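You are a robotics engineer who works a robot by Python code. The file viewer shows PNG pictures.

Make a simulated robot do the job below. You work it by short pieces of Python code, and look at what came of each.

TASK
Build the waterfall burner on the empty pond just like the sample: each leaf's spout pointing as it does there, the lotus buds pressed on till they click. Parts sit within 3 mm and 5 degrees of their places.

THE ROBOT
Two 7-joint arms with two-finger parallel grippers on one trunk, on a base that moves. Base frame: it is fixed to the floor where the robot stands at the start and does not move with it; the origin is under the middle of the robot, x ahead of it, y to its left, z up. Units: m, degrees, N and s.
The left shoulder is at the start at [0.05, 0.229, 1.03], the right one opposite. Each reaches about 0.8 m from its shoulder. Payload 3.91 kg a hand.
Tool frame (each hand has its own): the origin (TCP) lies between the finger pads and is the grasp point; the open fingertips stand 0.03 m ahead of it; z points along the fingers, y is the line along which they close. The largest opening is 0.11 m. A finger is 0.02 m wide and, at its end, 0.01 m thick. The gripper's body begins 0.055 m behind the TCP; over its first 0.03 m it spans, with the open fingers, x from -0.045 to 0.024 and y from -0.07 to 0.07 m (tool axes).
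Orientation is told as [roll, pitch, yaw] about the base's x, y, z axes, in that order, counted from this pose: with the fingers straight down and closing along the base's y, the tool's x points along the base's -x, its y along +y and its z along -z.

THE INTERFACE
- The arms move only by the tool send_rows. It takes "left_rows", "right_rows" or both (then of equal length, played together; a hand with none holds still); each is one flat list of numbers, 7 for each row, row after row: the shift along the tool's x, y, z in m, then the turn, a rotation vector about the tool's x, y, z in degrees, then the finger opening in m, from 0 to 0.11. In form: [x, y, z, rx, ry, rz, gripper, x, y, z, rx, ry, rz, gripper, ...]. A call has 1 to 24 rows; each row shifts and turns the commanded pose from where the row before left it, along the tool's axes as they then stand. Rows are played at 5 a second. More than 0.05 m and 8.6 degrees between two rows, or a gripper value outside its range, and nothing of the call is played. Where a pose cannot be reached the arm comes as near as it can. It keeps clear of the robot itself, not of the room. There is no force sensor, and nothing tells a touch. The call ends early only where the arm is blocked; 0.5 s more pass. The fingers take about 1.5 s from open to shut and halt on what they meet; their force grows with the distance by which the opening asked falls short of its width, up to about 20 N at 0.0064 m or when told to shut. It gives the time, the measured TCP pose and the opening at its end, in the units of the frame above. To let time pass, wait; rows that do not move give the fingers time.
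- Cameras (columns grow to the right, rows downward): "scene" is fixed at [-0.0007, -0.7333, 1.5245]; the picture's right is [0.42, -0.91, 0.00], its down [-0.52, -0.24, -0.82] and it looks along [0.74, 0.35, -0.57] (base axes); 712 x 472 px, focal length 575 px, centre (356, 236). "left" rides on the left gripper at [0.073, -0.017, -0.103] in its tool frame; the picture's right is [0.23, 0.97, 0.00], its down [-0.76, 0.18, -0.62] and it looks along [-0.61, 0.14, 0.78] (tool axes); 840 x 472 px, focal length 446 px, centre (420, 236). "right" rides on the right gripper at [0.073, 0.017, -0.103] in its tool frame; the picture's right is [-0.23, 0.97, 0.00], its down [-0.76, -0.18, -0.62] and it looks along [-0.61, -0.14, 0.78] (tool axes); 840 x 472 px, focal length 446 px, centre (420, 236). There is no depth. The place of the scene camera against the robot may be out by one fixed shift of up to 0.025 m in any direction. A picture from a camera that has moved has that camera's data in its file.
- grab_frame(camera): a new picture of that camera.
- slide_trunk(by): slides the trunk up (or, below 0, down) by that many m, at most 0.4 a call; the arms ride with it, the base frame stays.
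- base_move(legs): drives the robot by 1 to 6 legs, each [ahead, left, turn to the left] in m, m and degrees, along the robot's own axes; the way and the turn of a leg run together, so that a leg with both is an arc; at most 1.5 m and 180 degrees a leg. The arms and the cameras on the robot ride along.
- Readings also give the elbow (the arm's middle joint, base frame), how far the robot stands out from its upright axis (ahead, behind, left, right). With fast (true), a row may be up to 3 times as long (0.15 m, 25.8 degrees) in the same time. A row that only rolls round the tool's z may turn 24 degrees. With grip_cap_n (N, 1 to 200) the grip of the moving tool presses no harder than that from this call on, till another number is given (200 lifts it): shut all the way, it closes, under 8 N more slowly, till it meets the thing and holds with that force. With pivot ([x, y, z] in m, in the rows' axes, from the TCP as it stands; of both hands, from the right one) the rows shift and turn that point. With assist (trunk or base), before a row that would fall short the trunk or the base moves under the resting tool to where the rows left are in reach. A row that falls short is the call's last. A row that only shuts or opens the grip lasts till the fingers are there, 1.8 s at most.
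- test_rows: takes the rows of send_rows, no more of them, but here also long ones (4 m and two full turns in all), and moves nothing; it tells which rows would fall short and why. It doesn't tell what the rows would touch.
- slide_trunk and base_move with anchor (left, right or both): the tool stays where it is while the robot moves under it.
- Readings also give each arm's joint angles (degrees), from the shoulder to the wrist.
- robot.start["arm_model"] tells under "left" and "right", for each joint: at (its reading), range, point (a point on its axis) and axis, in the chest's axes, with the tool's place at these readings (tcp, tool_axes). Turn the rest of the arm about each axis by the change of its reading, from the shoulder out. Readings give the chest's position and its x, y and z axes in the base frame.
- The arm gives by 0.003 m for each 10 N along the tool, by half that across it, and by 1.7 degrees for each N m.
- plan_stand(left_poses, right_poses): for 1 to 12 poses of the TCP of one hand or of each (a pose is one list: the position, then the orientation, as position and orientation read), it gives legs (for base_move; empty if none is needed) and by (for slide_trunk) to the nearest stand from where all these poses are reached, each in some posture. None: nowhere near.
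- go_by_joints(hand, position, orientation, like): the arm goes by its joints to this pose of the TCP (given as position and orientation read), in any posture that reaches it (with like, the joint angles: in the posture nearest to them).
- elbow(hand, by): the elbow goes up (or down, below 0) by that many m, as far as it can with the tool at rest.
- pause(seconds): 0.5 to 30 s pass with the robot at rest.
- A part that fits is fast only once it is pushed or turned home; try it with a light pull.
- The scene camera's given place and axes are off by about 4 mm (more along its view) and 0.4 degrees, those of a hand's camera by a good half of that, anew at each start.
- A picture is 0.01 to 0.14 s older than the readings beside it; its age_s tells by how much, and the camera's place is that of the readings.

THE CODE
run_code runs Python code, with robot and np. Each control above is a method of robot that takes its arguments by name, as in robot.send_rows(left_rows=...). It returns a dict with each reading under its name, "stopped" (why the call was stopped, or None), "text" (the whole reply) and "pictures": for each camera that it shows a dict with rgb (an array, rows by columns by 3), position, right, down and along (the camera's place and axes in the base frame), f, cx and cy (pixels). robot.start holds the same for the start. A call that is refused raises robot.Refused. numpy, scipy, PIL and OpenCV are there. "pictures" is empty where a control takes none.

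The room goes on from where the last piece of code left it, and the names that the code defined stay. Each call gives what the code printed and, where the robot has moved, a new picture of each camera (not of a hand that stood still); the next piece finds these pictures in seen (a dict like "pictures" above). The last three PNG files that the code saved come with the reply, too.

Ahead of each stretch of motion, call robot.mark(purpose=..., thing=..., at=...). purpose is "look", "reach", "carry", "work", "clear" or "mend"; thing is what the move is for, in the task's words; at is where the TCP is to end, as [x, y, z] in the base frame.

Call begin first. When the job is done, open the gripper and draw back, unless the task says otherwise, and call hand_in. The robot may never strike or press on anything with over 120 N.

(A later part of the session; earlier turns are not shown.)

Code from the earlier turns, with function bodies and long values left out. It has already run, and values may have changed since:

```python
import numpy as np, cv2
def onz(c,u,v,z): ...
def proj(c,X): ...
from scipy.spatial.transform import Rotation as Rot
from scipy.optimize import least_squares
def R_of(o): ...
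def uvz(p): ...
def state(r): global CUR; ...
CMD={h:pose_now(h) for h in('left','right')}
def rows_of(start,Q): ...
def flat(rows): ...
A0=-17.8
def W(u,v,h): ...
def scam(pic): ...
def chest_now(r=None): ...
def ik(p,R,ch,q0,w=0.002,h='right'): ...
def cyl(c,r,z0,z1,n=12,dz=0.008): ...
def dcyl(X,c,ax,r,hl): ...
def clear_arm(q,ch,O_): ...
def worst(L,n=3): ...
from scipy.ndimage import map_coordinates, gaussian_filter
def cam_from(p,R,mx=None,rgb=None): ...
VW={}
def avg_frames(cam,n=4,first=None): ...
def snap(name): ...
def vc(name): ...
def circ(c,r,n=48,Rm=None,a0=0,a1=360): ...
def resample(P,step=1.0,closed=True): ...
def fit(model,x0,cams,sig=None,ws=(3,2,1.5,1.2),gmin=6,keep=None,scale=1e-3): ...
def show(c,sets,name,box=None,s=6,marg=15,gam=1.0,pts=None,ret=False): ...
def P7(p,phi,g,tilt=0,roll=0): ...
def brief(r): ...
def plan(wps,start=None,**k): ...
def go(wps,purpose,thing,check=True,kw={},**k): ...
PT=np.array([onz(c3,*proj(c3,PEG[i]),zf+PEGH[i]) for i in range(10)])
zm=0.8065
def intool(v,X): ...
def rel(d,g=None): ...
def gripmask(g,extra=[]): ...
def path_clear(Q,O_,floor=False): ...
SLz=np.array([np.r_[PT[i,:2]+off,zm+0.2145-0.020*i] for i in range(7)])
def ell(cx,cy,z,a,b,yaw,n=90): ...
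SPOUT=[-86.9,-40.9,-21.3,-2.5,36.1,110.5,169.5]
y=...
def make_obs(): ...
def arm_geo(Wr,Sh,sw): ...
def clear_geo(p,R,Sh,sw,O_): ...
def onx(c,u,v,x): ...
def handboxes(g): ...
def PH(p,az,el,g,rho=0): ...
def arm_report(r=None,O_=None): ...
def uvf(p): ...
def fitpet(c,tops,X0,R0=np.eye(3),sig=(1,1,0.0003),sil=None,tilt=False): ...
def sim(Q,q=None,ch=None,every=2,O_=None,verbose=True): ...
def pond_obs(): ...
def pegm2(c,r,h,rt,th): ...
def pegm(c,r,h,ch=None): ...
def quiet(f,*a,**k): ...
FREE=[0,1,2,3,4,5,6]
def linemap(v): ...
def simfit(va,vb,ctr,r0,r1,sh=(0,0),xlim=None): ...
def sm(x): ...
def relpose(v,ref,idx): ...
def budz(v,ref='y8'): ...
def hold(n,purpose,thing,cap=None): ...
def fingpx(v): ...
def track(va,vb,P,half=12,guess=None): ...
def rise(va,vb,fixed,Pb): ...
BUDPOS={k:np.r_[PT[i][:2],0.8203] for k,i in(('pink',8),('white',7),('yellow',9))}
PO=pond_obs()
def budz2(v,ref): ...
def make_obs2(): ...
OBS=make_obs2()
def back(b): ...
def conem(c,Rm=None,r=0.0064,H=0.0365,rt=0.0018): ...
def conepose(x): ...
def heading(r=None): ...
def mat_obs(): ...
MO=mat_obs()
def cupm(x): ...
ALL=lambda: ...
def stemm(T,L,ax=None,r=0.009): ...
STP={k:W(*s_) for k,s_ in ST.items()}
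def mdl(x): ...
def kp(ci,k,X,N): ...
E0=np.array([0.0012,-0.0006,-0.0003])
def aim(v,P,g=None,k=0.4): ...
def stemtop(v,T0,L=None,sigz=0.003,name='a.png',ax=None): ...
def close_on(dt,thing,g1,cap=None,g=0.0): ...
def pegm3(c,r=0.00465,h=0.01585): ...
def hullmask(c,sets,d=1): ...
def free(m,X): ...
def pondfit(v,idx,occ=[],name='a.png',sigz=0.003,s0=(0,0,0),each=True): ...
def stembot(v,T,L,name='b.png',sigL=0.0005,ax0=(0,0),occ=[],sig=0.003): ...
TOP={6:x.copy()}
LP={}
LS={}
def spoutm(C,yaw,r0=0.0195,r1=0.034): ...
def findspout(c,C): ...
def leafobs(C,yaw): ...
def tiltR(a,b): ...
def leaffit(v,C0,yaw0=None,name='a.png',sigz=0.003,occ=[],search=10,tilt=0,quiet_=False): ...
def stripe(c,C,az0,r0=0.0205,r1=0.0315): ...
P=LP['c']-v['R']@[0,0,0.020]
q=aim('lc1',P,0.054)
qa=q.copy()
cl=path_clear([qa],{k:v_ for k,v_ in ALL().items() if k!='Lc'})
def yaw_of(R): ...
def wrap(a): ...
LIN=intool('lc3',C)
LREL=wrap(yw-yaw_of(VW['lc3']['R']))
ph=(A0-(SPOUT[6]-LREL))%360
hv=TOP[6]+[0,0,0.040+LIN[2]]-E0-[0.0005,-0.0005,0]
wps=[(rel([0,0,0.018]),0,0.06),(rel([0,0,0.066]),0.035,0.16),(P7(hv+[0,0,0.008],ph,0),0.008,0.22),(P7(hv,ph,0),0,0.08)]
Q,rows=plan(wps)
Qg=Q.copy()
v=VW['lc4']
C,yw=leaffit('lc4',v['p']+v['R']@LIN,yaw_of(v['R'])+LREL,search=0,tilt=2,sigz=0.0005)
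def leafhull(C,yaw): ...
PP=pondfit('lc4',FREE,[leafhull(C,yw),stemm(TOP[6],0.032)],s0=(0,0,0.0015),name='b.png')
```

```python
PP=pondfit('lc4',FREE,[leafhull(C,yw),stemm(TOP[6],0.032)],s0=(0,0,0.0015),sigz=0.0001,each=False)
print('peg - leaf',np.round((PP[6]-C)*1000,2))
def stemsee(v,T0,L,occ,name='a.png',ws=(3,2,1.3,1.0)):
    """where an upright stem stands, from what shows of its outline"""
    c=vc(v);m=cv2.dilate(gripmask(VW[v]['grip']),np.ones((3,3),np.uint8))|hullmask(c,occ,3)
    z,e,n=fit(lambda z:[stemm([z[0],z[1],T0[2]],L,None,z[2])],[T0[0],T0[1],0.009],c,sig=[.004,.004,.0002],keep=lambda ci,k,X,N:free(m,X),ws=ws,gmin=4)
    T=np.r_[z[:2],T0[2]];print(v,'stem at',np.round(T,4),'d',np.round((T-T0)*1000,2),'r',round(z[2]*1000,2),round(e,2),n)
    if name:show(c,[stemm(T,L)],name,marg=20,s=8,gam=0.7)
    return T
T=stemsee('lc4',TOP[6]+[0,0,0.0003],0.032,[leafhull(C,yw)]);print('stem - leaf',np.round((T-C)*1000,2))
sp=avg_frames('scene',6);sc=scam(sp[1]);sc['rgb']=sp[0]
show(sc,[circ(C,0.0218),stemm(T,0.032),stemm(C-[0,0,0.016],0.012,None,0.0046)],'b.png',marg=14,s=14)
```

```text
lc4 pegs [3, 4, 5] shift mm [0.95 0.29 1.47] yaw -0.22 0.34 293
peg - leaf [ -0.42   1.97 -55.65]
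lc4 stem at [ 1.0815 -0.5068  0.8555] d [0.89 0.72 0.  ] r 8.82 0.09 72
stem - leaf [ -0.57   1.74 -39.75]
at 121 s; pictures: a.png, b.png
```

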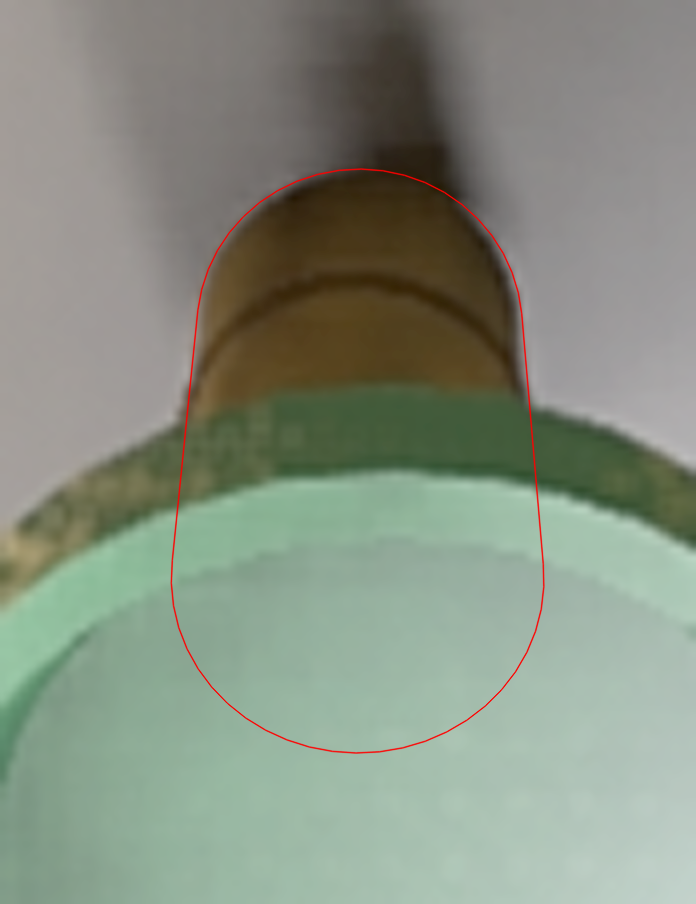

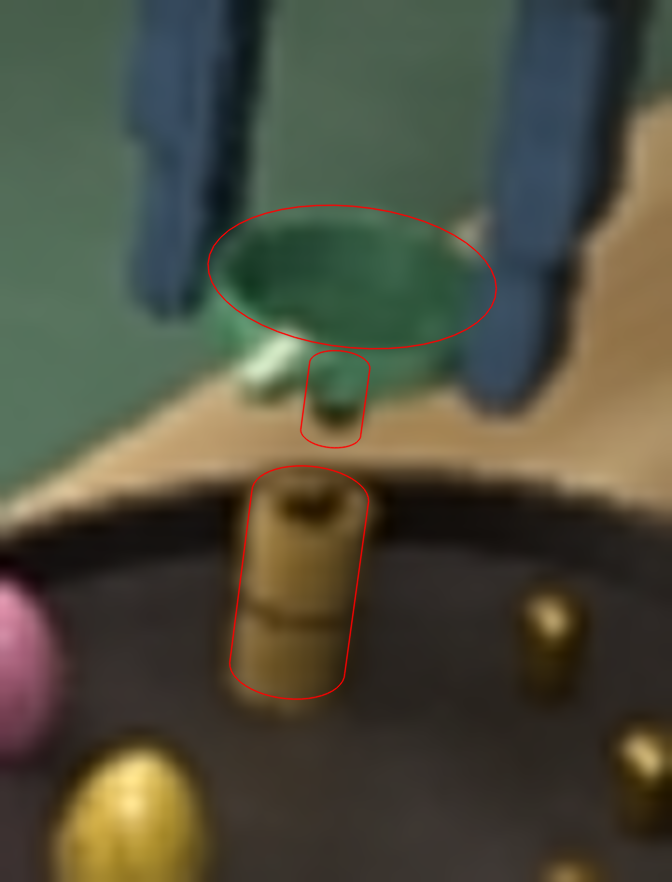

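```python
v=VW['lc4'];d=T-C;d[1]+=0.0001
q1=aim('lc4',v['p']+d+[0,0,0.029],k=0.25);q1[5]+=0.4;q2=q1.copy();q2[2]-=0.029-0.015
r=go([(q1,0.002,0.04),(q2,0,0.03)],'carry','leaf')
c=snap('lc5');v=VW['lc5'];C,yw=leaffit('lc5',v['p']+v['R']@LIN,yaw_of(v['R'])+LREL,search=0,tilt=2,sigz=0.0005)
PP=pondfit('lc5',FREE,[leafhull(C,yw),stemm(TOP[6],0.032)],s0=(0,0,0.0015),sigz=0.0001,each=False)
print('leaf - stem top',np.round((C-PP[6]-[0,0,0.016])*1000,2))
```

```text
5 rows: every row is in reach
t 122.6 stopped None | uvh [0.595 0.246 0.085] err mm [ 2.5 -1.9  1.1] deg [ 0.18 -0.13 -0.17] grip 0.0435
   q [-58.4, 134.3, 21.3, 87.7, -59.0, 50.0, -17.7] elbow [0.362 0.196 0.459] chest z 1.1668
lc5 leaf [ 1.0819 -0.5074  0.8716] d [ 0.1 -0.   0.2] tilt [-0.2 -0.1] | spout yaw 169.3 169.2 sd 86.61 az 172.9 | 0.12 697 in tool [ 0.2 -0.1 19.6]
lc5 pegs [3, 4, 5] shift mm [ 0.86 -0.2   1.47] yaw -0.17 0.33 332
leaf - stem top [ 0.44 -0.38 16.05]
at 123 s; pictures: scene, right, a.png
```

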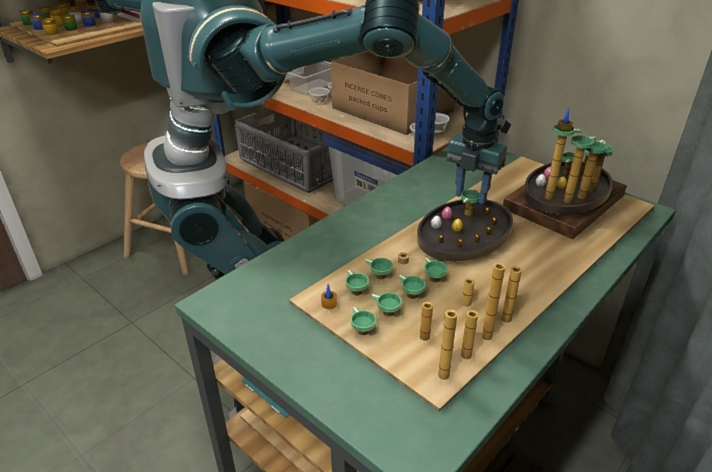

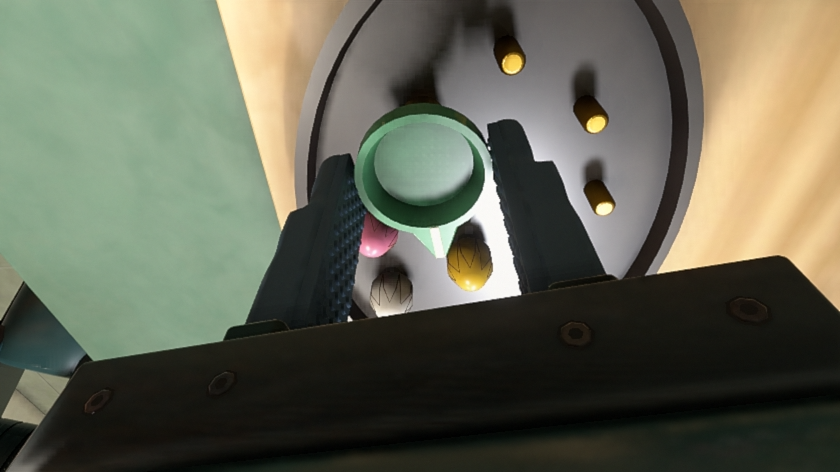

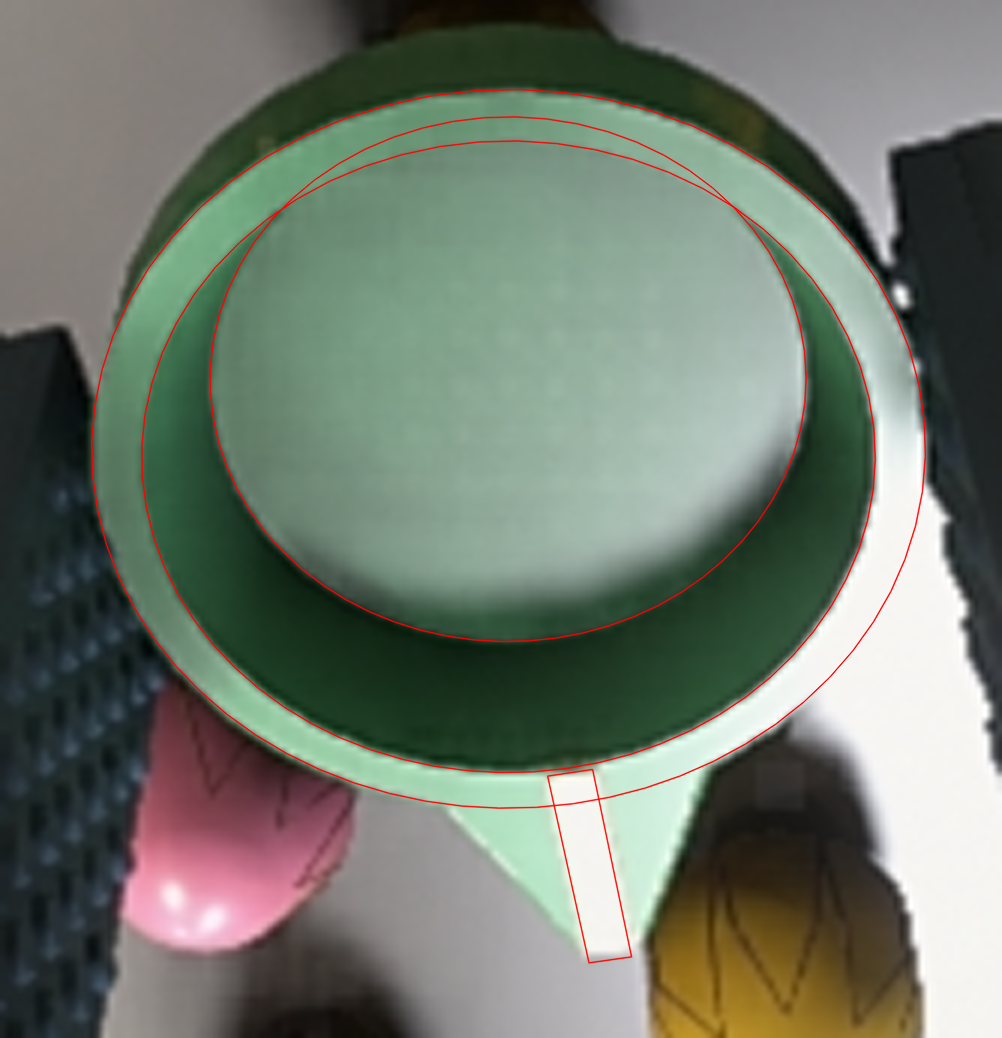

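```python
r=go([(rel([-0.0002,0.0002,-0.0028]),0,0.01)],'work','leaf')
c=snap('lc6');v=VW['lc6'];C,yw=leaffit('lc6',v['p']+v['R']@LIN,yaw_of(v['R'])+LREL,search=0,tilt=2,sigz=0.0005,name=None)
PP=pondfit('lc6',FREE,[leafhull(C,yw),stemm(TOP[6],0.032)],s0=(0,0,0.0015),sigz=0.0001,each=False)
print('leaf - stem top',np.round((C-PP[6]-[0,0,0.016])*1000,2))
```

```text
2 rows: every row is in reach
t 123.3 stopped None | uvh [0.595 0.246 0.083] err mm [ 2.8 -2.   1.9] deg [ 0.18 -0.13 -0.17] grip 0.0435
   q [-58.8, 134.3, 21.3, 87.6, -59.0, 49.7, -17.8] elbow [0.365 0.197 0.458] chest z 1.1668
lc6 leaf [ 1.0817 -0.5071  0.8695] d [ 0.1 -0.   0.2] tilt [-0.2 -0.2] | spout yaw 169.3 169.3 sd 87.2 az 172.9 | 0.12 686 in tool [ 0.2 -0.1 19.6]
lc6 pegs [3, 4, 5] shift mm [0.89 0.45 1.39] yaw -0.18 0.3 338
leaf - stem top [ 0.22 -0.64 14.01]
at 123 s; pictures: scene
```

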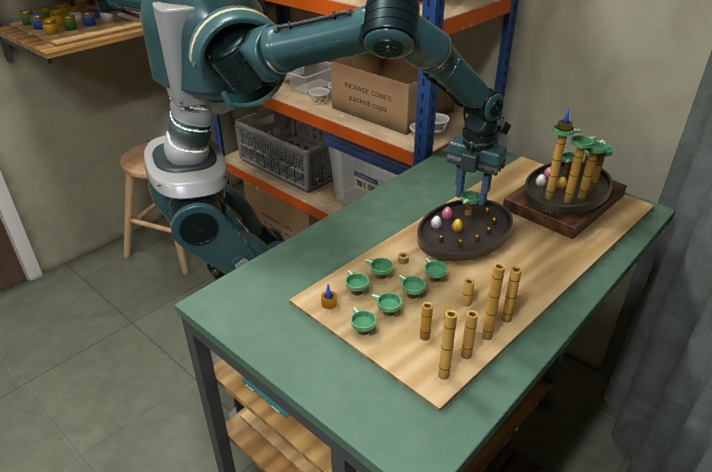

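```python
def motion(va,vb,occ=[],extra=[]):
    """true hand translation between two near views (same orientation), from the pond's pegs, buds and rim"""
    ca,cb_=vc(va),vc(vb);m=cv2.dilate(gripmask(min(VW[va]['grip'],VW[vb]['grip']))|gripmask(VW[va]['grip'])|gripmask(VW[vb]['grip']),np.ones((9,9),np.uint8))|hullmask(ca,occ,5)
    X=[PT[i]+[0,0,0.0015-0.004] for i in FREE]+[P+[0,0,0.018] for P in BUDPOS.values()]+list(ell(y[0],y[1],y[2]+0.0015,y[3],y[4],y[5]*10,40))+list(extra)
    A_=gaussian_filter(ca['rgb'].astype(np.float32).mean(2),1.0);B_=gaussian_filter(cb_['rgb'].astype(np.float32).mean(2),1.0)
    gx,gy=np.meshgrid(np.arange(-13,14.),np.arange(-13,14.));G=np.stack([gx.ravel(),gy.ravel()],1);pts=[]
    for P in X:
        q=proj(ca,P)
        if not(16<q[0]<823 and 16<q[1]<455):continue
        Y=q+G;ok=free(m,Y)
        if ok.mean()<0.6:continue
        Y=Y[ok];pts.append((np.array([onz(ca,*p_,P[2]) for p_ in Y[::2]]),map_coordinates(A_,Y[::2].T[::-1],order=1)))
    def f(e):
        c2=cam_from(VW[vb]['p']+e[:3]*1e-3,VW[va]['R']@Rot.from_rotvec(e[3:]*1e-3).as_matrix());o=[e[3:]*6]
        for P,a in pts:
            b=map_coordinates(B_,proj(c2,P).T[::-1],order=1,mode='nearest');o.append(((a-a.mean())/(a.std()+5)-(b-b.mean())/(b.std()+5))*3)
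        return np.concatenate(o)
    s_=least_squares(f,np.zeros(6),loss='soft_l1',diff_step=None,x_scale=1.0,max_nfev=40)
    d=VW[vb]['p']+s_.x[:3]*1e-3-VW[va]['p']
    print(va,'->',vb,'true',np.round(d*1000,2),'read',np.round((VW[vb]['p']-VW[va]['p'])*1000,2),'cmd',np.round((VW[vb]['cmd'][:3]-VW[va]['cmd'][:3])*1000,2),'rot mrad',np.round(s_.x[3:],2),len(pts));return d
motion('lc5','lc6',[leafhull(VW['lc5']['p']+VW['lc5']['R']@LIN,yw)]);motion('g5','g6',[stemm(TOP[6],0.032)])
sp=avg_frames('scene',6);sc=scam(sp[1]);sc['rgb']=sp[0]
show(sc,[],'b.png',box=[445,175,500,225],s=16)
print(SLz, [q[2]-0.8527 for q in SLz])
```

```text
lc5 -> lc6 true [-0.21 -0.19 -2.03] read [-0.2   0.4  -2.13] cmd [-0.2  0.2 -2.8] rot mrad [-0.37  0.01 -0.06] 14
g5 -> g6 true [ 0.03  0.2  -0.89] read [-0.23  0.21 -0.73] cmd [-0.4  0.6 -1.8] rot mrad [ 0.01  0.15 -0.09] 16
[[ 1.17073828 -0.6594328   1.021     ]
 [ 1.17292642 -0.69946667  1.001     ]
 [ 1.20326082 -0.72573253  0.981     ]
 [ 1.24063903 -0.74035252  0.961     ]
 [ 1.28063542 -0.74212382  0.941     ]
 [ 1.31290255 -0.71871962  0.921     ]
 [ 1.29897234 -0.68102609  0.901     ]] [np.float64(0.1682999999999999), np.float64(0.14829999999999988), np.float64(0.12829999999999986), np.float64(0.10829999999999984), np.float64(0.08829999999999993), np.float64(0.06829999999999992), np.float64(0.0482999999999999)]
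at 123 s; pictures: b.png
```

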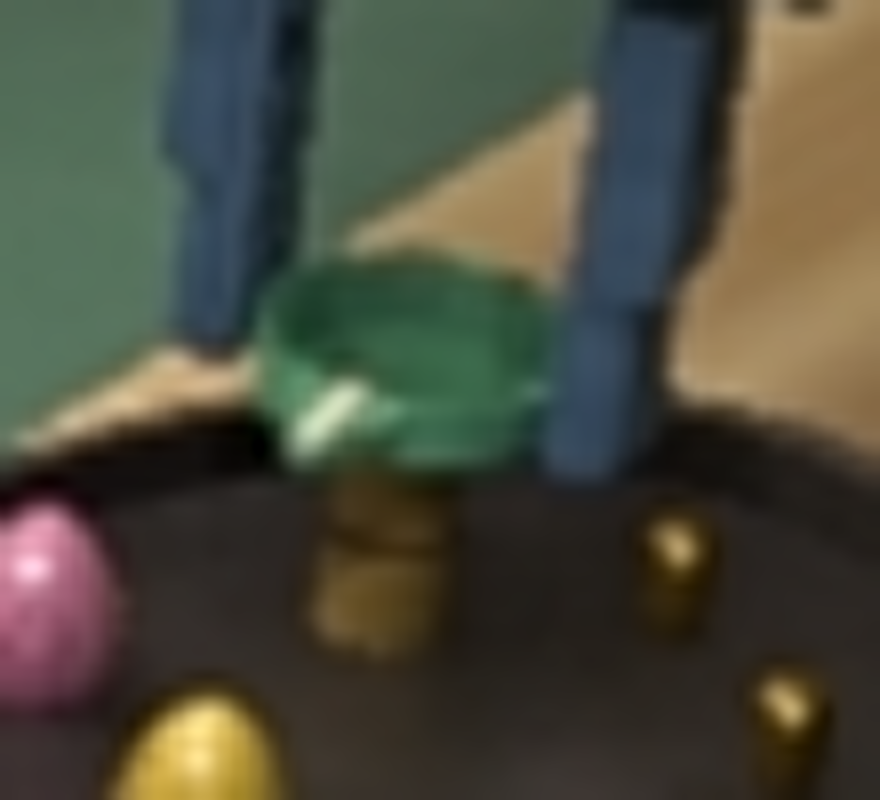

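```python
r=go([(rel([0,0,-0.0015]),0,0.01)],'work','leaf')
c=snap('lc7');v=VW['lc7'];C,yw=leaffit('lc7',v['p']+v['R']@LIN,yaw_of(v['R'])+LREL,search=0,tilt=2,sigz=0.0005,name=None)
motion('lc6','lc7',[leafhull(VW['lc6']['p']+VW['lc6']['R']@LIN,yw)])
```

```text
1 rows: every row is in reach
t 123.7 stopped None | uvh [0.595 0.246 0.083] err mm [ 2.8 -1.8  3.3] deg [ 0.08 -0.11 -0.17] grip 0.0435
   q [-58.8, 134.4, 21.2, 87.6, -59.1, 49.6, -17.6] elbow [0.367 0.195 0.457] chest z 1.1669
lc7 leaf [ 1.0817 -0.5069  0.8694] d [ 0.1 -0.   0.2] tilt [-0.3 -0.1] | spout yaw 169.3 169.2 sd 89.09 az 172.9 | 0.11 693 in tool [ 0.2 -0.1 19.6]
lc6 -> lc7 true [-0.01  0.08 -0.08] read [-0.01  0.22 -0.12] cmd [ 0.   0.  -1.5] rot mrad [-0.05  0.   -0.  ] 13
at 124 s; pictures: scene
```

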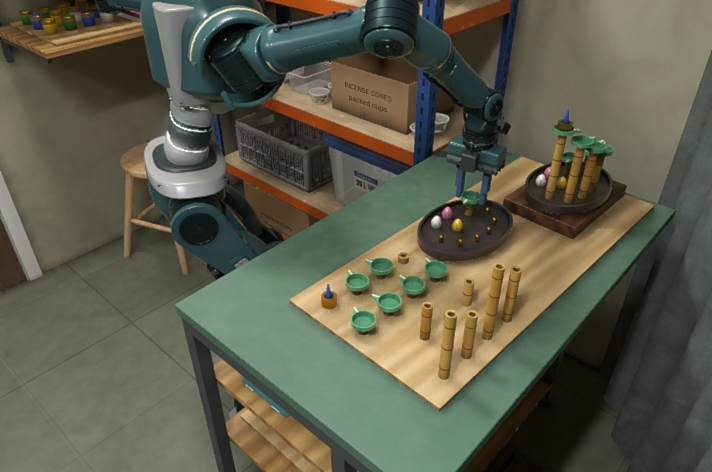

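```python
def release(up,g,thing,d=(0,0)):
    q0=CMD['right'].copy();q1=rel([d[0],d[1],up]);q2=q1.copy();q2[6]=g
    robot.mark(purpose='clear',thing=thing,at=[round(float(x),4) for x in q2[:3]])
    rows=rows_of(q0,np.array([q1,q2] if up else [q2]));rows[-1,:6]=0
    r=state(robot.send_rows(right_rows=flat(rows)));CMD['right']=q2;brief(r);return r
r=release(0.0015,0.056,'leaf')
c=snap('lc8');C,yw=leaffit('lc8',C,yw,search=3,tilt=2,sigz=0.002)
PP=pondfit('lc8',FREE,[leafhull(C,yw),stemm(TOP[6],0.032)],s0=(0,0,0.0015),sigz=0.0001,each=False)
print('leaf - stem top',np.round((C-PP[6]-[0,0,0.016])*1000,2),'spout err',yw-SPOUT[6])
```

```text
t 124.6 stopped None | uvh [0.595 0.246 0.081] err mm [ 2.6 -2.   0. ] deg [ 0.08 -0.11 -0.17] grip 0.0564
   q [-58.8, 134.4, 21.1, 87.7, -59.2, 49.5, -17.5] elbow [0.367 0.195 0.457] chest z 1.1667
lc8 leaf [ 1.0814 -0.5077  0.869 ] d [-0.4 -0.8 -0.4] tilt [0.1 0.1] | spout yaw 169.2 169.2 sd 75.9 az 173.0 | 0.13 806 in tool [ 0.6  0.2 18.3]
lc8 pegs [3, 4, 5] shift mm [ 0.33 -0.13  1.11] yaw -0.2 0.2 270
leaf - stem top [ 0.4  -0.71 13.75] spout err -0.20131332321460604
at 125 s; pictures: scene, right, a.png
```

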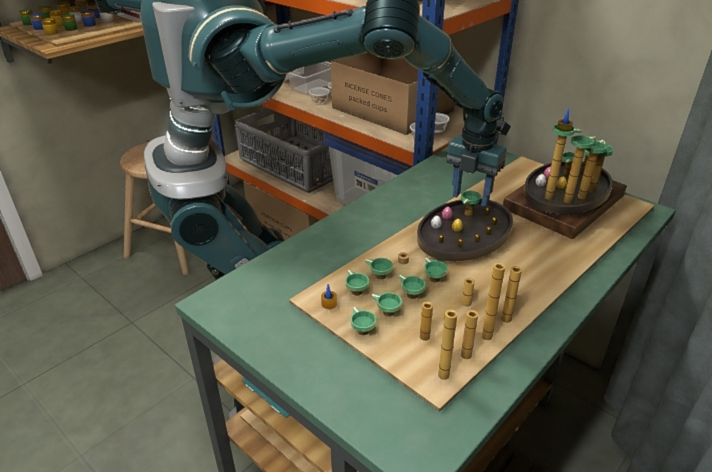

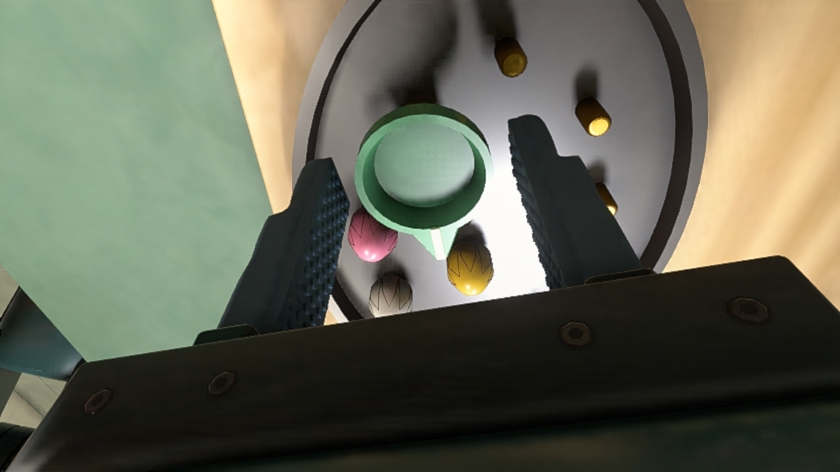

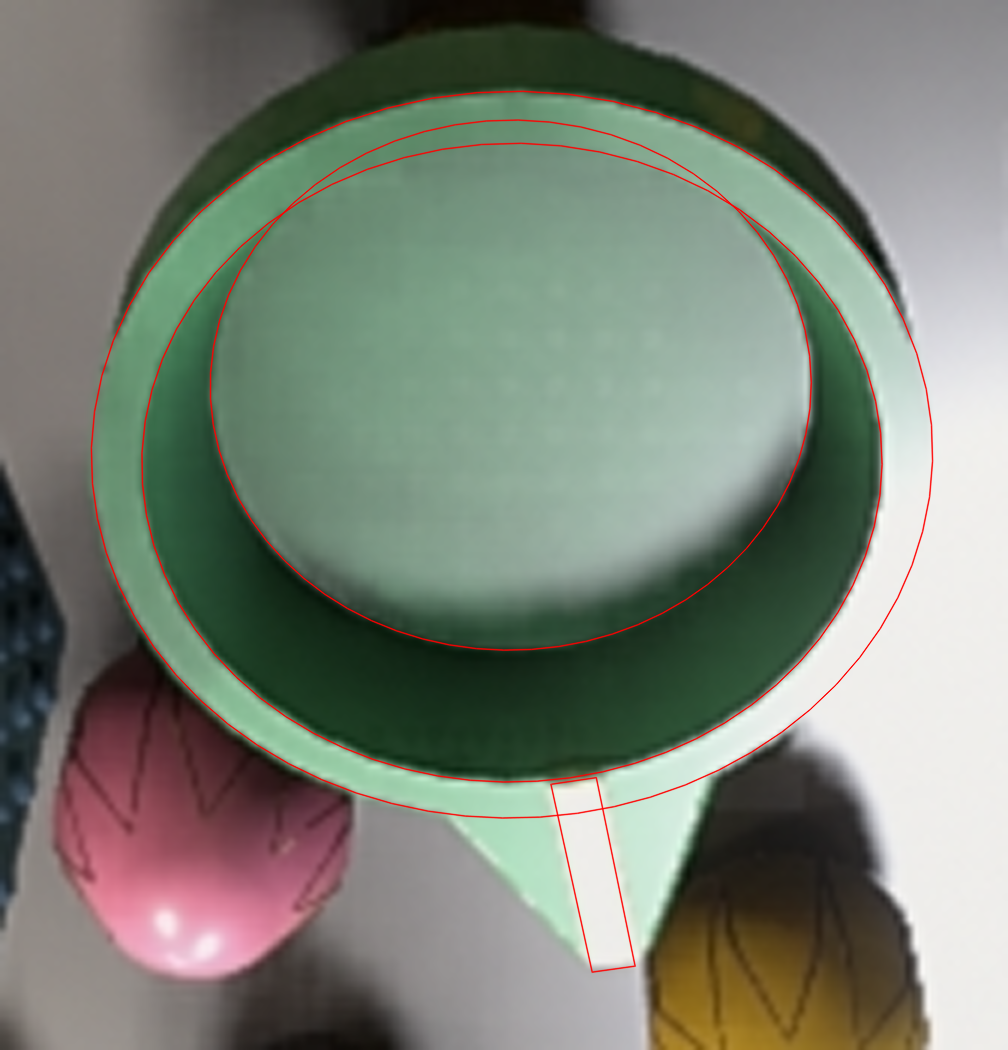

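```python
LEAF={6:(C.copy(),yw)};PO['lf6']=leafobs(C,yw)
PZ=np.array([0.0004,-0.0004,0.0015]);FLOOR=0.8382+0.0015-0.01585
SLN={i:0.032+0.02*(6-i) for i in range(7)}
def nomtop(i):return np.r_[(PT[i]+PZ)[:2],FLOOR+SLN[i]]
def placed_hulls(j0):
    H=[]
    for j in range(j0,7):
        Cj,yj=LEAF.get(j,(nomtop(j)+[0,0,0.014],SPOUT[j]));a=np.radians(yj);e=np.array([np.cos(a),np.sin(a),0]);t=np.array([-e[1],e[0],0])
        H+=[stemm(TOP.get(j,nomtop(j)),SLN[j]),cyl(Cj,0.022,Cj[2]-0.009,Cj[2],32,0.01),np.array([Cj+0.02*e+0.008*t,Cj+0.02*e-0.008*t,Cj+0.0345*e,Cj+0.02*e-[0,0,0.008]])]
    return H
def infront(c,H):return [P for P in H if ((P-c['position'])@c['along']).min()>0.01]
for i in range(5,-1,-1):
    phB=(A0-SPOUT[i]+180)%360;O_={'S'+k:v_ for k,v_ in OBS.items()}
    for j in range(i+1,7):O_['lf%d'%j]=leafobs(nomtop(j)+[0,0,0.014],SPOUT[j])
    out=[]
    for dp in(-20,-10,0,10,20,160,180,200):
        ph=phB+dp;q=P7(nomtop(i)+[0,0,0.010],ph,0.026);R_=R_of(q[3:6]);cl=path_clear([q],O_)[0]
        ph_=q[:3]+[0,0,0.028];c_=cam_from(ph_,R_);m=hullmask(c_,infront(c_,placed_hulls(i+1)),1)
        B=nomtop(i)+[0,0,0.028-SLN[i]];X_,N_=resample(proj(c_,circ(B,0.009)));X_=X_[N_[:,1]<0];vb=free(m,X_).mean()
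        X_,N_=resample(proj(c_,circ(np.r_[B[:2],FLOOR],0.0046)));X_=X_[N_[:,1]<0];vp=(free(m,X_)&(X_[:,1]>2)).mean()
        out.append('%d:%.0fmm %s b%.1f p%.1f'%(ph%360,cl[0]*1000,cl[2],vb,vp))
    print(i,' | '.join(out))
```

```text
5 31:6mm lf6 b1.0 p0.1 | 41:8mm lf6 b1.0 p0.0 | 51:11mm lf6 b1.0 p0.2 | 61:8mm lf6 b1.0 p0.4 | 71:6mm lf6 b1.0 p1.0 | 211:6mm lf6 b1.0 p1.0 | 231:11mm lf6 b1.0 p1.0 | 251:6mm lf6 b1.0 p1.0
4 106:6mm lf5 b0.3 p0.0 | 116:8mm lf5 b0.3 p0.0 | 126:11mm lf5 b0.3 p0.0 | 136:8mm lf5 b0.4 p0.0 | 146:6mm lf5 b0.6 p0.5 | 286:6mm lf5 b1.0 p1.0 | 306:11mm lf5 b1.0 p1.0 | 326:6mm lf5 b1.0 p1.0
3 144:5mm lf4 b0.0 p0.0 | 154:8mm lf4 b0.0 p0.0 | 164:11mm lf4 b0.0 p0.0 | 174:8mm lf4 b0.2 p0.0 | 184:5mm lf4 b0.5 p0.4 | 324:5mm lf4 b1.0 p1.0 | 344:11mm lf4 b1.0 p1.0 | 4:5mm lf4 b1.0 p1.0
2 163:6mm lf3 b0.0 p0.0 | 173:8mm lf3 b0.0 p0.0 | 183:11mm lf3 b0.0 p0.0 | 193:8mm lf3 b0.1 p0.0 | 203:6mm lf3 b0.4 p0.3 | 343:6mm lf3 b1.0 p1.0 | 3:11mm lf3 b1.0 p1.0 | 23:6mm lf3 b1.0 p1.0
1 183:6mm lf2 b0.0 p0.0 | 193:8mm lf2 b0.0 p0.0 | 203:11mm lf2 b0.0 p0.0 | 213:8mm lf2 b0.0 p0.0 | 223:6mm lf2 b0.4 p0.3 | 3:6mm lf2 b1.0 p1.0 | 23:11mm lf2 b1.0 p1.0 | 43:6mm lf2 b1.0 p1.0
0 229:6mm lf1 b0.0 p0.0 | 239:8mm lf1 b0.0 p0.0 | 249:11mm lf1 b0.0 p0.0 | 259:8mm lf1 b0.0 p0.0 | 269:6mm lf1 b0.4 p0.3 | 49:6mm lf1 b1.0 p1.0 | 69:11mm lf1 b1.0 p1.0 | 89:6mm lf1 b1.0 p1.0
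at 125 s; pictures: none, as the robot has not moved
```

```python
ZMAT=0.8093
ORD={5:'F',4:'A',3:'C',2:'E',1:'B',0:'D'}
for i,k in ORD.items():STP[k][2]=ZMAT+SLN[i];MO[k]=cyl(STP[k],0.0095,ZMAT,STP[k][2],12,0.005)
def check(wps,skip=(),g=None,k0=0,every=3):
    Q,rows=plan(wps);O_={k:v_ for k,v_ in ALL().items() if k not in skip}
    Qf=np.vstack([a+(b-a)*t for a,b in zip(np.vstack([CMD['right'],Q[:-1]]),Q) for t in(0.5,1)])[2*k0:]
    if g is not None:Qf[:,6]=g
    cl=path_clear(Qf,O_);q=np.array(CUR['right_joint angles'],float);ch=chest_now();wa=[];js=[]
    for z in Qf:
        q,e=ik(z[:3],R_of(z[3:6]),ch,q,0.02);js.append(np.r_[q,e])
    for qq in js[::every]+js[-1:]:wa+=clear_arm(qq[:7],ch,O_)
    js=np.array(js);print(len(Q),'rows; hand',cl,'arm',worst(wa,1),'\n   joints min',np.round(js.min(0)),'max',np.round(js.max(0)))
    return cl[0][0]
hv=STP['F']+[0,0,0.048]-E0
wps=[(rel([0,0,0.036]),0.018,0.12),(P7(hv+[0.02,0.01,0.018],114,0.036),0.025,0.22),(P7(hv,110,0.036),0,0.12)]
if check(wps,k0=2)>0.01:
    r=go(wps,'reach','second stem')
    c=snap('f1');x=stemtop('f1',STP['F'],sigz=0.001)
```

```text
11 rows; hand [(0.02, 't+', 'F'), (0.021, 't-', 'F'), (0.023, 't-', 'F')] arm [(0.112, 'wrist', 'D')] 
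   joints min [ -51.  102.  -26.   79.  -76.   54. -113.    0.] max [ -3. 130.  19.  93. -61.  68. -23.   0.]
11 rows: every row is in reach
t 127.3 stopped None | uvh [0.358 0.401 0.102] err mm [ 4.  -2.2 -1.4] deg [ 0.02 -0.14 -0.  ] grip 0.0369
   q [-0.7, 99.6, -24.8, 78.7, -74.3, 67.4, -111.6] elbow [0.16  0.202 0.401] chest z 1.1668
f1 top [ 0.8064 -0.5819  0.8609] d [ 0.7 -1.5 -0.4] in tool [-0.9 -2.3 47.7] 0.21 241
at 127 s; pictures: scene, right, a.png
```

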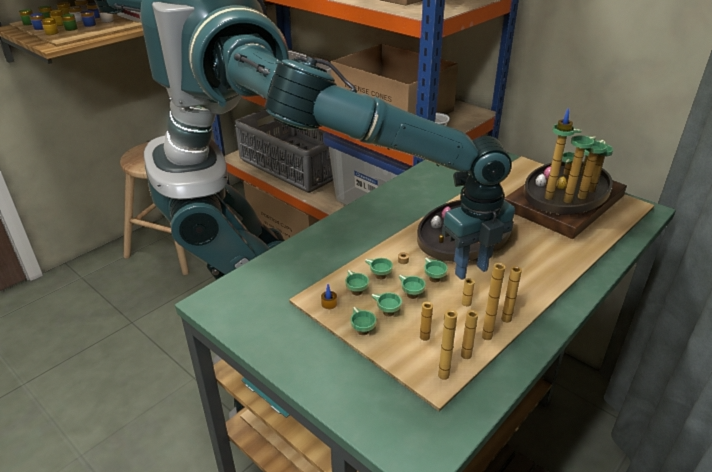

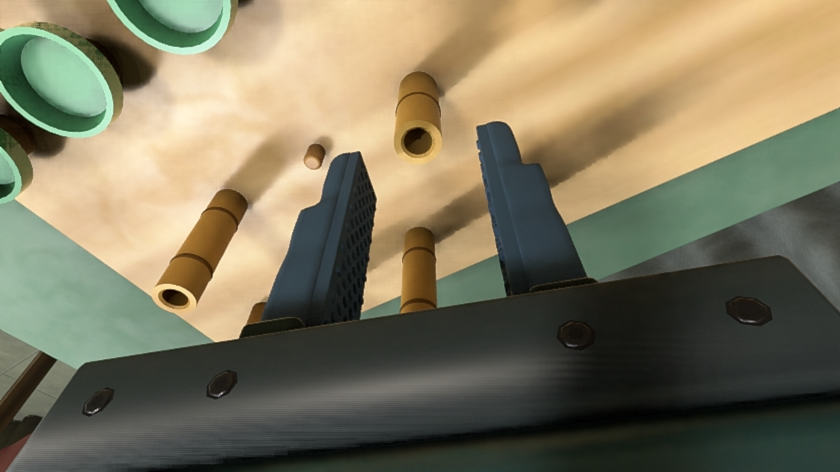

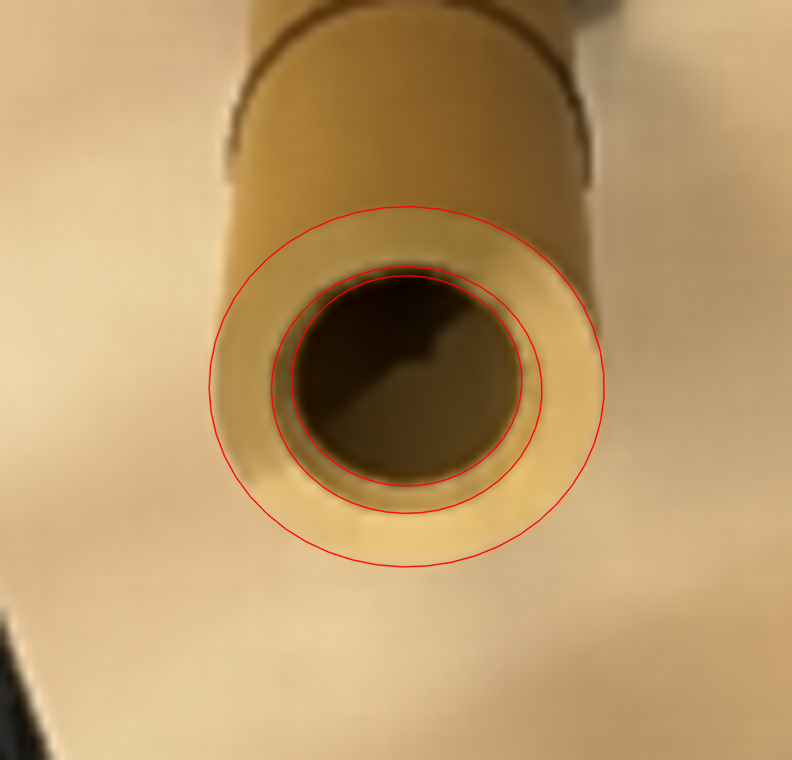

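```python
Bt=stembot('f1',x,SLN[5],name=None,sigL=0.005,sig=0.0002)
xA=stemtop('f1',STP['A'],sigz=0.001,name=None);stembot('f1',xA,SLN[4],name=None,sigL=0.005,sig=0.0002);STP['A'][:2]=xA[:2]
v=VW['f1'];P=x-v['R']@[0,0,0.010]
E0=np.array([0.002,-0.0015,-0.0002])
r=go([(aim('f1',P,0.028,k=0.3),0,0.08)],'reach','second stem')
c=snap('f2');x=stemtop('f2',x,sigz=0.0007)
```

```text
f1 bottom [ 0.8064 -0.5821  0.8097] lean mm [ 2.000e-02 -2.700e-01  5.129e+01] 0.29 124
f1 top [ 0.6935 -0.5416  0.8801] d [ 0.2 -0.5 -1.2] in tool [ -38.4 -116.1   28.3] 0.21 201
f1 bottom [ 0.6935 -0.5416  0.8084] lean mm [-1.000e-02 -2.000e-02  7.163e+01] 0.34 184
4 rows: every row is in reach
t 128.6 stopped None | uvh [0.355 0.401 0.064] err mm [ 2.4 -2.3 -1.1] deg [ 0.1 -0.2 -0. ] grip 0.0282
   q [-2.5, 93.9, -23.0, 76.7, -79.3, 66.2, -111.5] elbow [0.161 0.202 0.372] chest z 1.1668
f2 top [ 0.8058 -0.5815  0.8609] d [-0.6  0.4 -0. ] in tool [0.1 0.2 9.5] 0.2 270
at 129 s; pictures: scene, right, a.png
```

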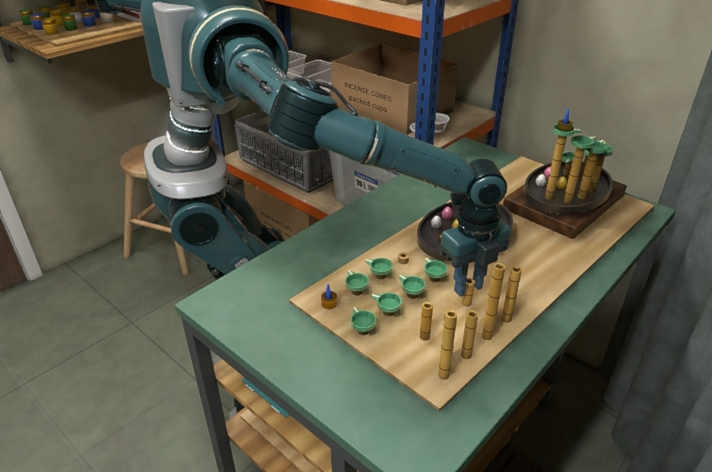

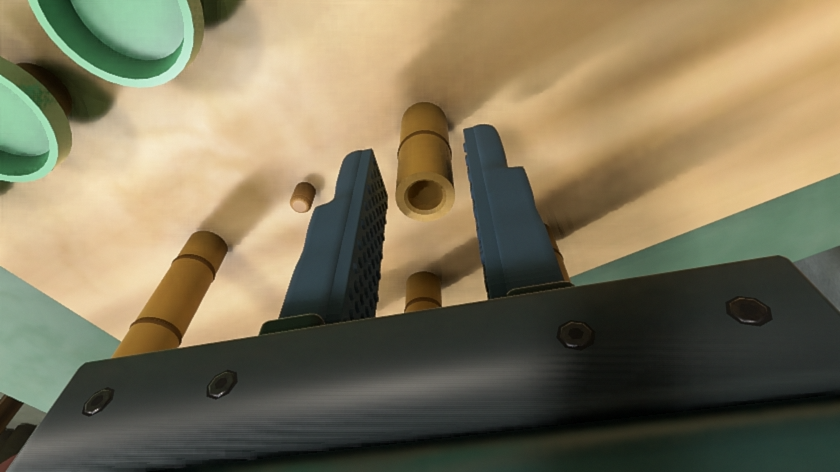

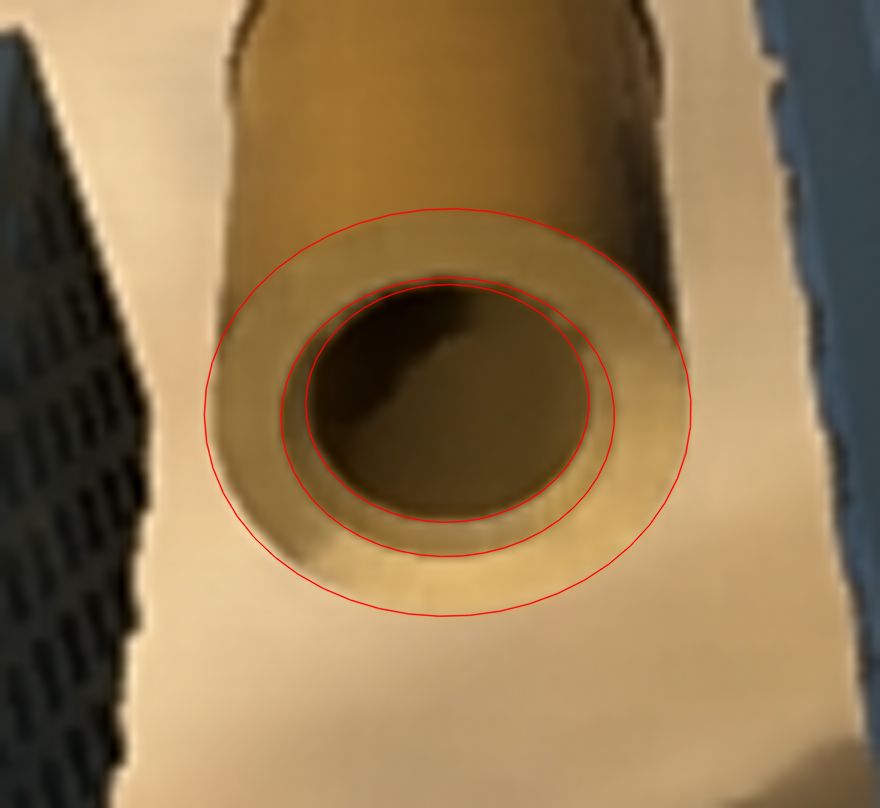

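```python
def heldclear(wps,seg,rad,skip=(),k0=0):
    Q,rows=plan(wps);O_={k:v_ for k,v_ in ALL().items() if k not in skip};out=[]
    Qf=np.vstack([a+(b-a)*t for a,b in zip(np.vstack([CMD['right'],Q[:-1]]),Q) for t in(0.25,0.5,0.75,1)])[4*k0:]
    for q in Qf:
        R_=R_of(q[3:6]);a=q[:3]+E0+R_@seg[0];b=q[:3]+E0+R_@seg[1]
        for n_,X_ in O_.items():out.append((dcyl(X_,(a+b)/2,R_[:,2],rad,np.linalg.norm(a-b)/2).min(),'held',n_))
    best={}
    for d_,a_,n_ in out:best[n_]=min(best.get(n_,9),d_)
    w=sorted((round(float(d_),3),n_) for n_,d_ in best.items())[:4];print('   held',w);return w[0][0]
r=close_on([0,0,0],'second stem',0.024)
c=snap('f3');x=stemtop('f3',x,sigz=0.0005,name=None);Bt=stembot('f3',x,SLN[5],name=None)
SIN=intool('f3',x);SB=intool('f3',Bt);print(SIN,SB)
i=5;del MO['F']
hv=PT[i]+PZ+[0,0,0.013+SB[2]]-E0
via=W(0.590,0.312,0)+[0,0,hv[2]-zm+0.012]
wps=[(rel([0,0,0.02]),0,0.06),(rel([0,0,0.058]),0.03,0.16),(P7(via,73,0),0.03,0.22),(P7(hv,70,0),0,0.10)]
a=check(wps,g=0.018);b=heldclear(wps,[SIN,SB],0.0095)
```

```text
t 129.5 stopped None | uvh [0.355 0.402 0.064] err mm [ 2.3 -2.3 -1.2] deg [ 0.1 -0.2  0.1] grip 0.0175
   q [-2.5, 93.9, -23.0, 76.7, -79.3, 66.2, -111.5] elbow [0.161 0.202 0.372] chest z 1.1668
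f3 top [ 0.805  -0.5814  0.8604] d [-0.9  0.1 -0.5] in tool [-0.2 -0.5  9.9] 0.3 194
f3 bottom [ 0.8052 -0.582   0.8084] lean mm [ 0.22 -0.61 52.05] 0.22 105
[-0.00022713 -0.00048494  0.00991927] [-7.61333521e-04 -3.20323258e-05  6.19683417e-02]
12 rows; hand [(0.016, 't-', 'lf6'), (0.018, 't-', 'lf6'), (0.019, 't+', 'lf6')] arm [(0.081, 'wrist', 'D')] 
   joints min [ -62.   96.  -28.   76.  -77.   58. -126.    0.] max [   0.  134.   28.   83.  -58.   71. -111.    0.]
   held [(0.008, 'lf6'), (0.013, 'pegs'), (0.022, 'st6'), (0.033, 'rim')]
at 130 s; pictures: scene, right
```

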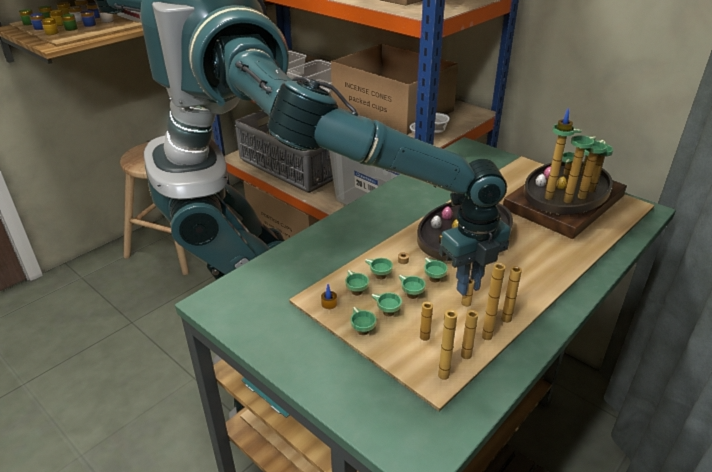

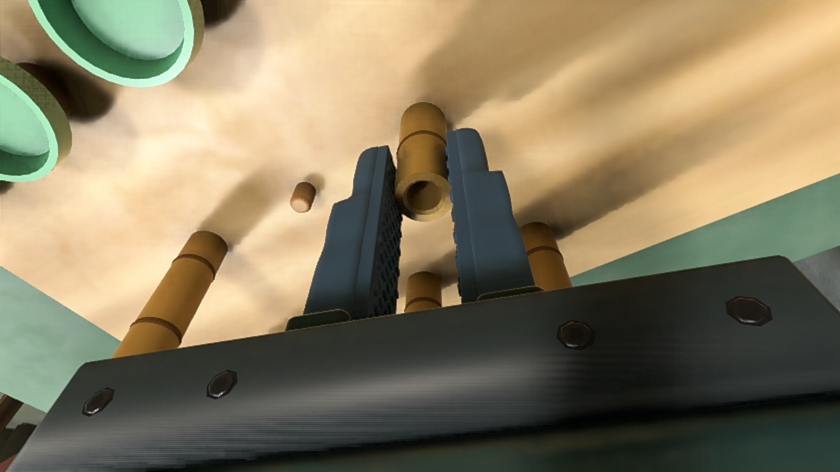

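```python
r=go(wps,'carry','second stem');arm_report(O_=ALL())
c=snap('f4');v=VW['f4'];x=stemtop('f4',v['p']+v['R']@SIN,sigz=0.0003,name=None)
H_=infront(c,placed_hulls(6))
Bt=stembot('f4',x,SLN[5],name='b.png',occ=H_)
PP=pondfit('f4',FREE,[stemm(x,SLN[5],x-Bt)]+H_,s0=(0,0,0.0015),sigz=0.0003,name='c.png')
print('peg - bottom',np.round((PP[5]-Bt)*1000,2),'bottom in tool',np.round(intool('f4',Bt)*1000,1))
show(c,[stemm(x,SLN[5],x-Bt)]+[pegm3(PP[i]) for i in FREE]+[circ(LEAF[6][0],0.0218)],'a.png',box=[200,0,700,300])
```

```text
12 rows: every row is in reach
t 132.6 stopped None | uvh [0.619 0.279 0.11 ] err mm [ 1.6 -2.3  1.5] deg [ 0.2   0.01 -0.1 ] grip 0.0175
   q [-63.8, 132.8, 31.9, 76.4, -59.9, 59.9, -123.4] elbow [0.366 0.203 0.44 ] chest z 1.1674
   clear arm [(0.095, 'wrist', 'Stop'), (0.101, 'wrist', 'Sleaf1')] hand [(0.019, 't-', 'lf6'), (0.022, 't+', 'lf6'), (0.037, 't-', 'st6')]
f4 top [ 1.0932 -0.5511  0.8965] d [-0.9 -5.4 -9.7] in tool [-5.6 -1.6 19.6] 0.58 168
f4 bottom [ 1.0939 -0.5492  0.8446] lean mm [ 0.71  1.85 51.99] 0.41 108
f4 pegs [0, 1, 2, 3, 5] shift mm [ 0.41 -0.4   0.14] yaw -0.1 0.22 471
    0 [-0.03 -0.04] 0.11 131
    1 [0.06 0.07] 0.23 112
    2 [-0.02  0.01] 0.19 98
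    3 [-0.07  0.03] 0.19 91
    5 [ 0.26 -0.17] 0.12 43
peg - bottom [ 0.88  4.27 -6.22] bottom in tool [-4.  -0.8 71.6]
at 133 s; pictures: scene, right, b.png, c.png, a.png
```

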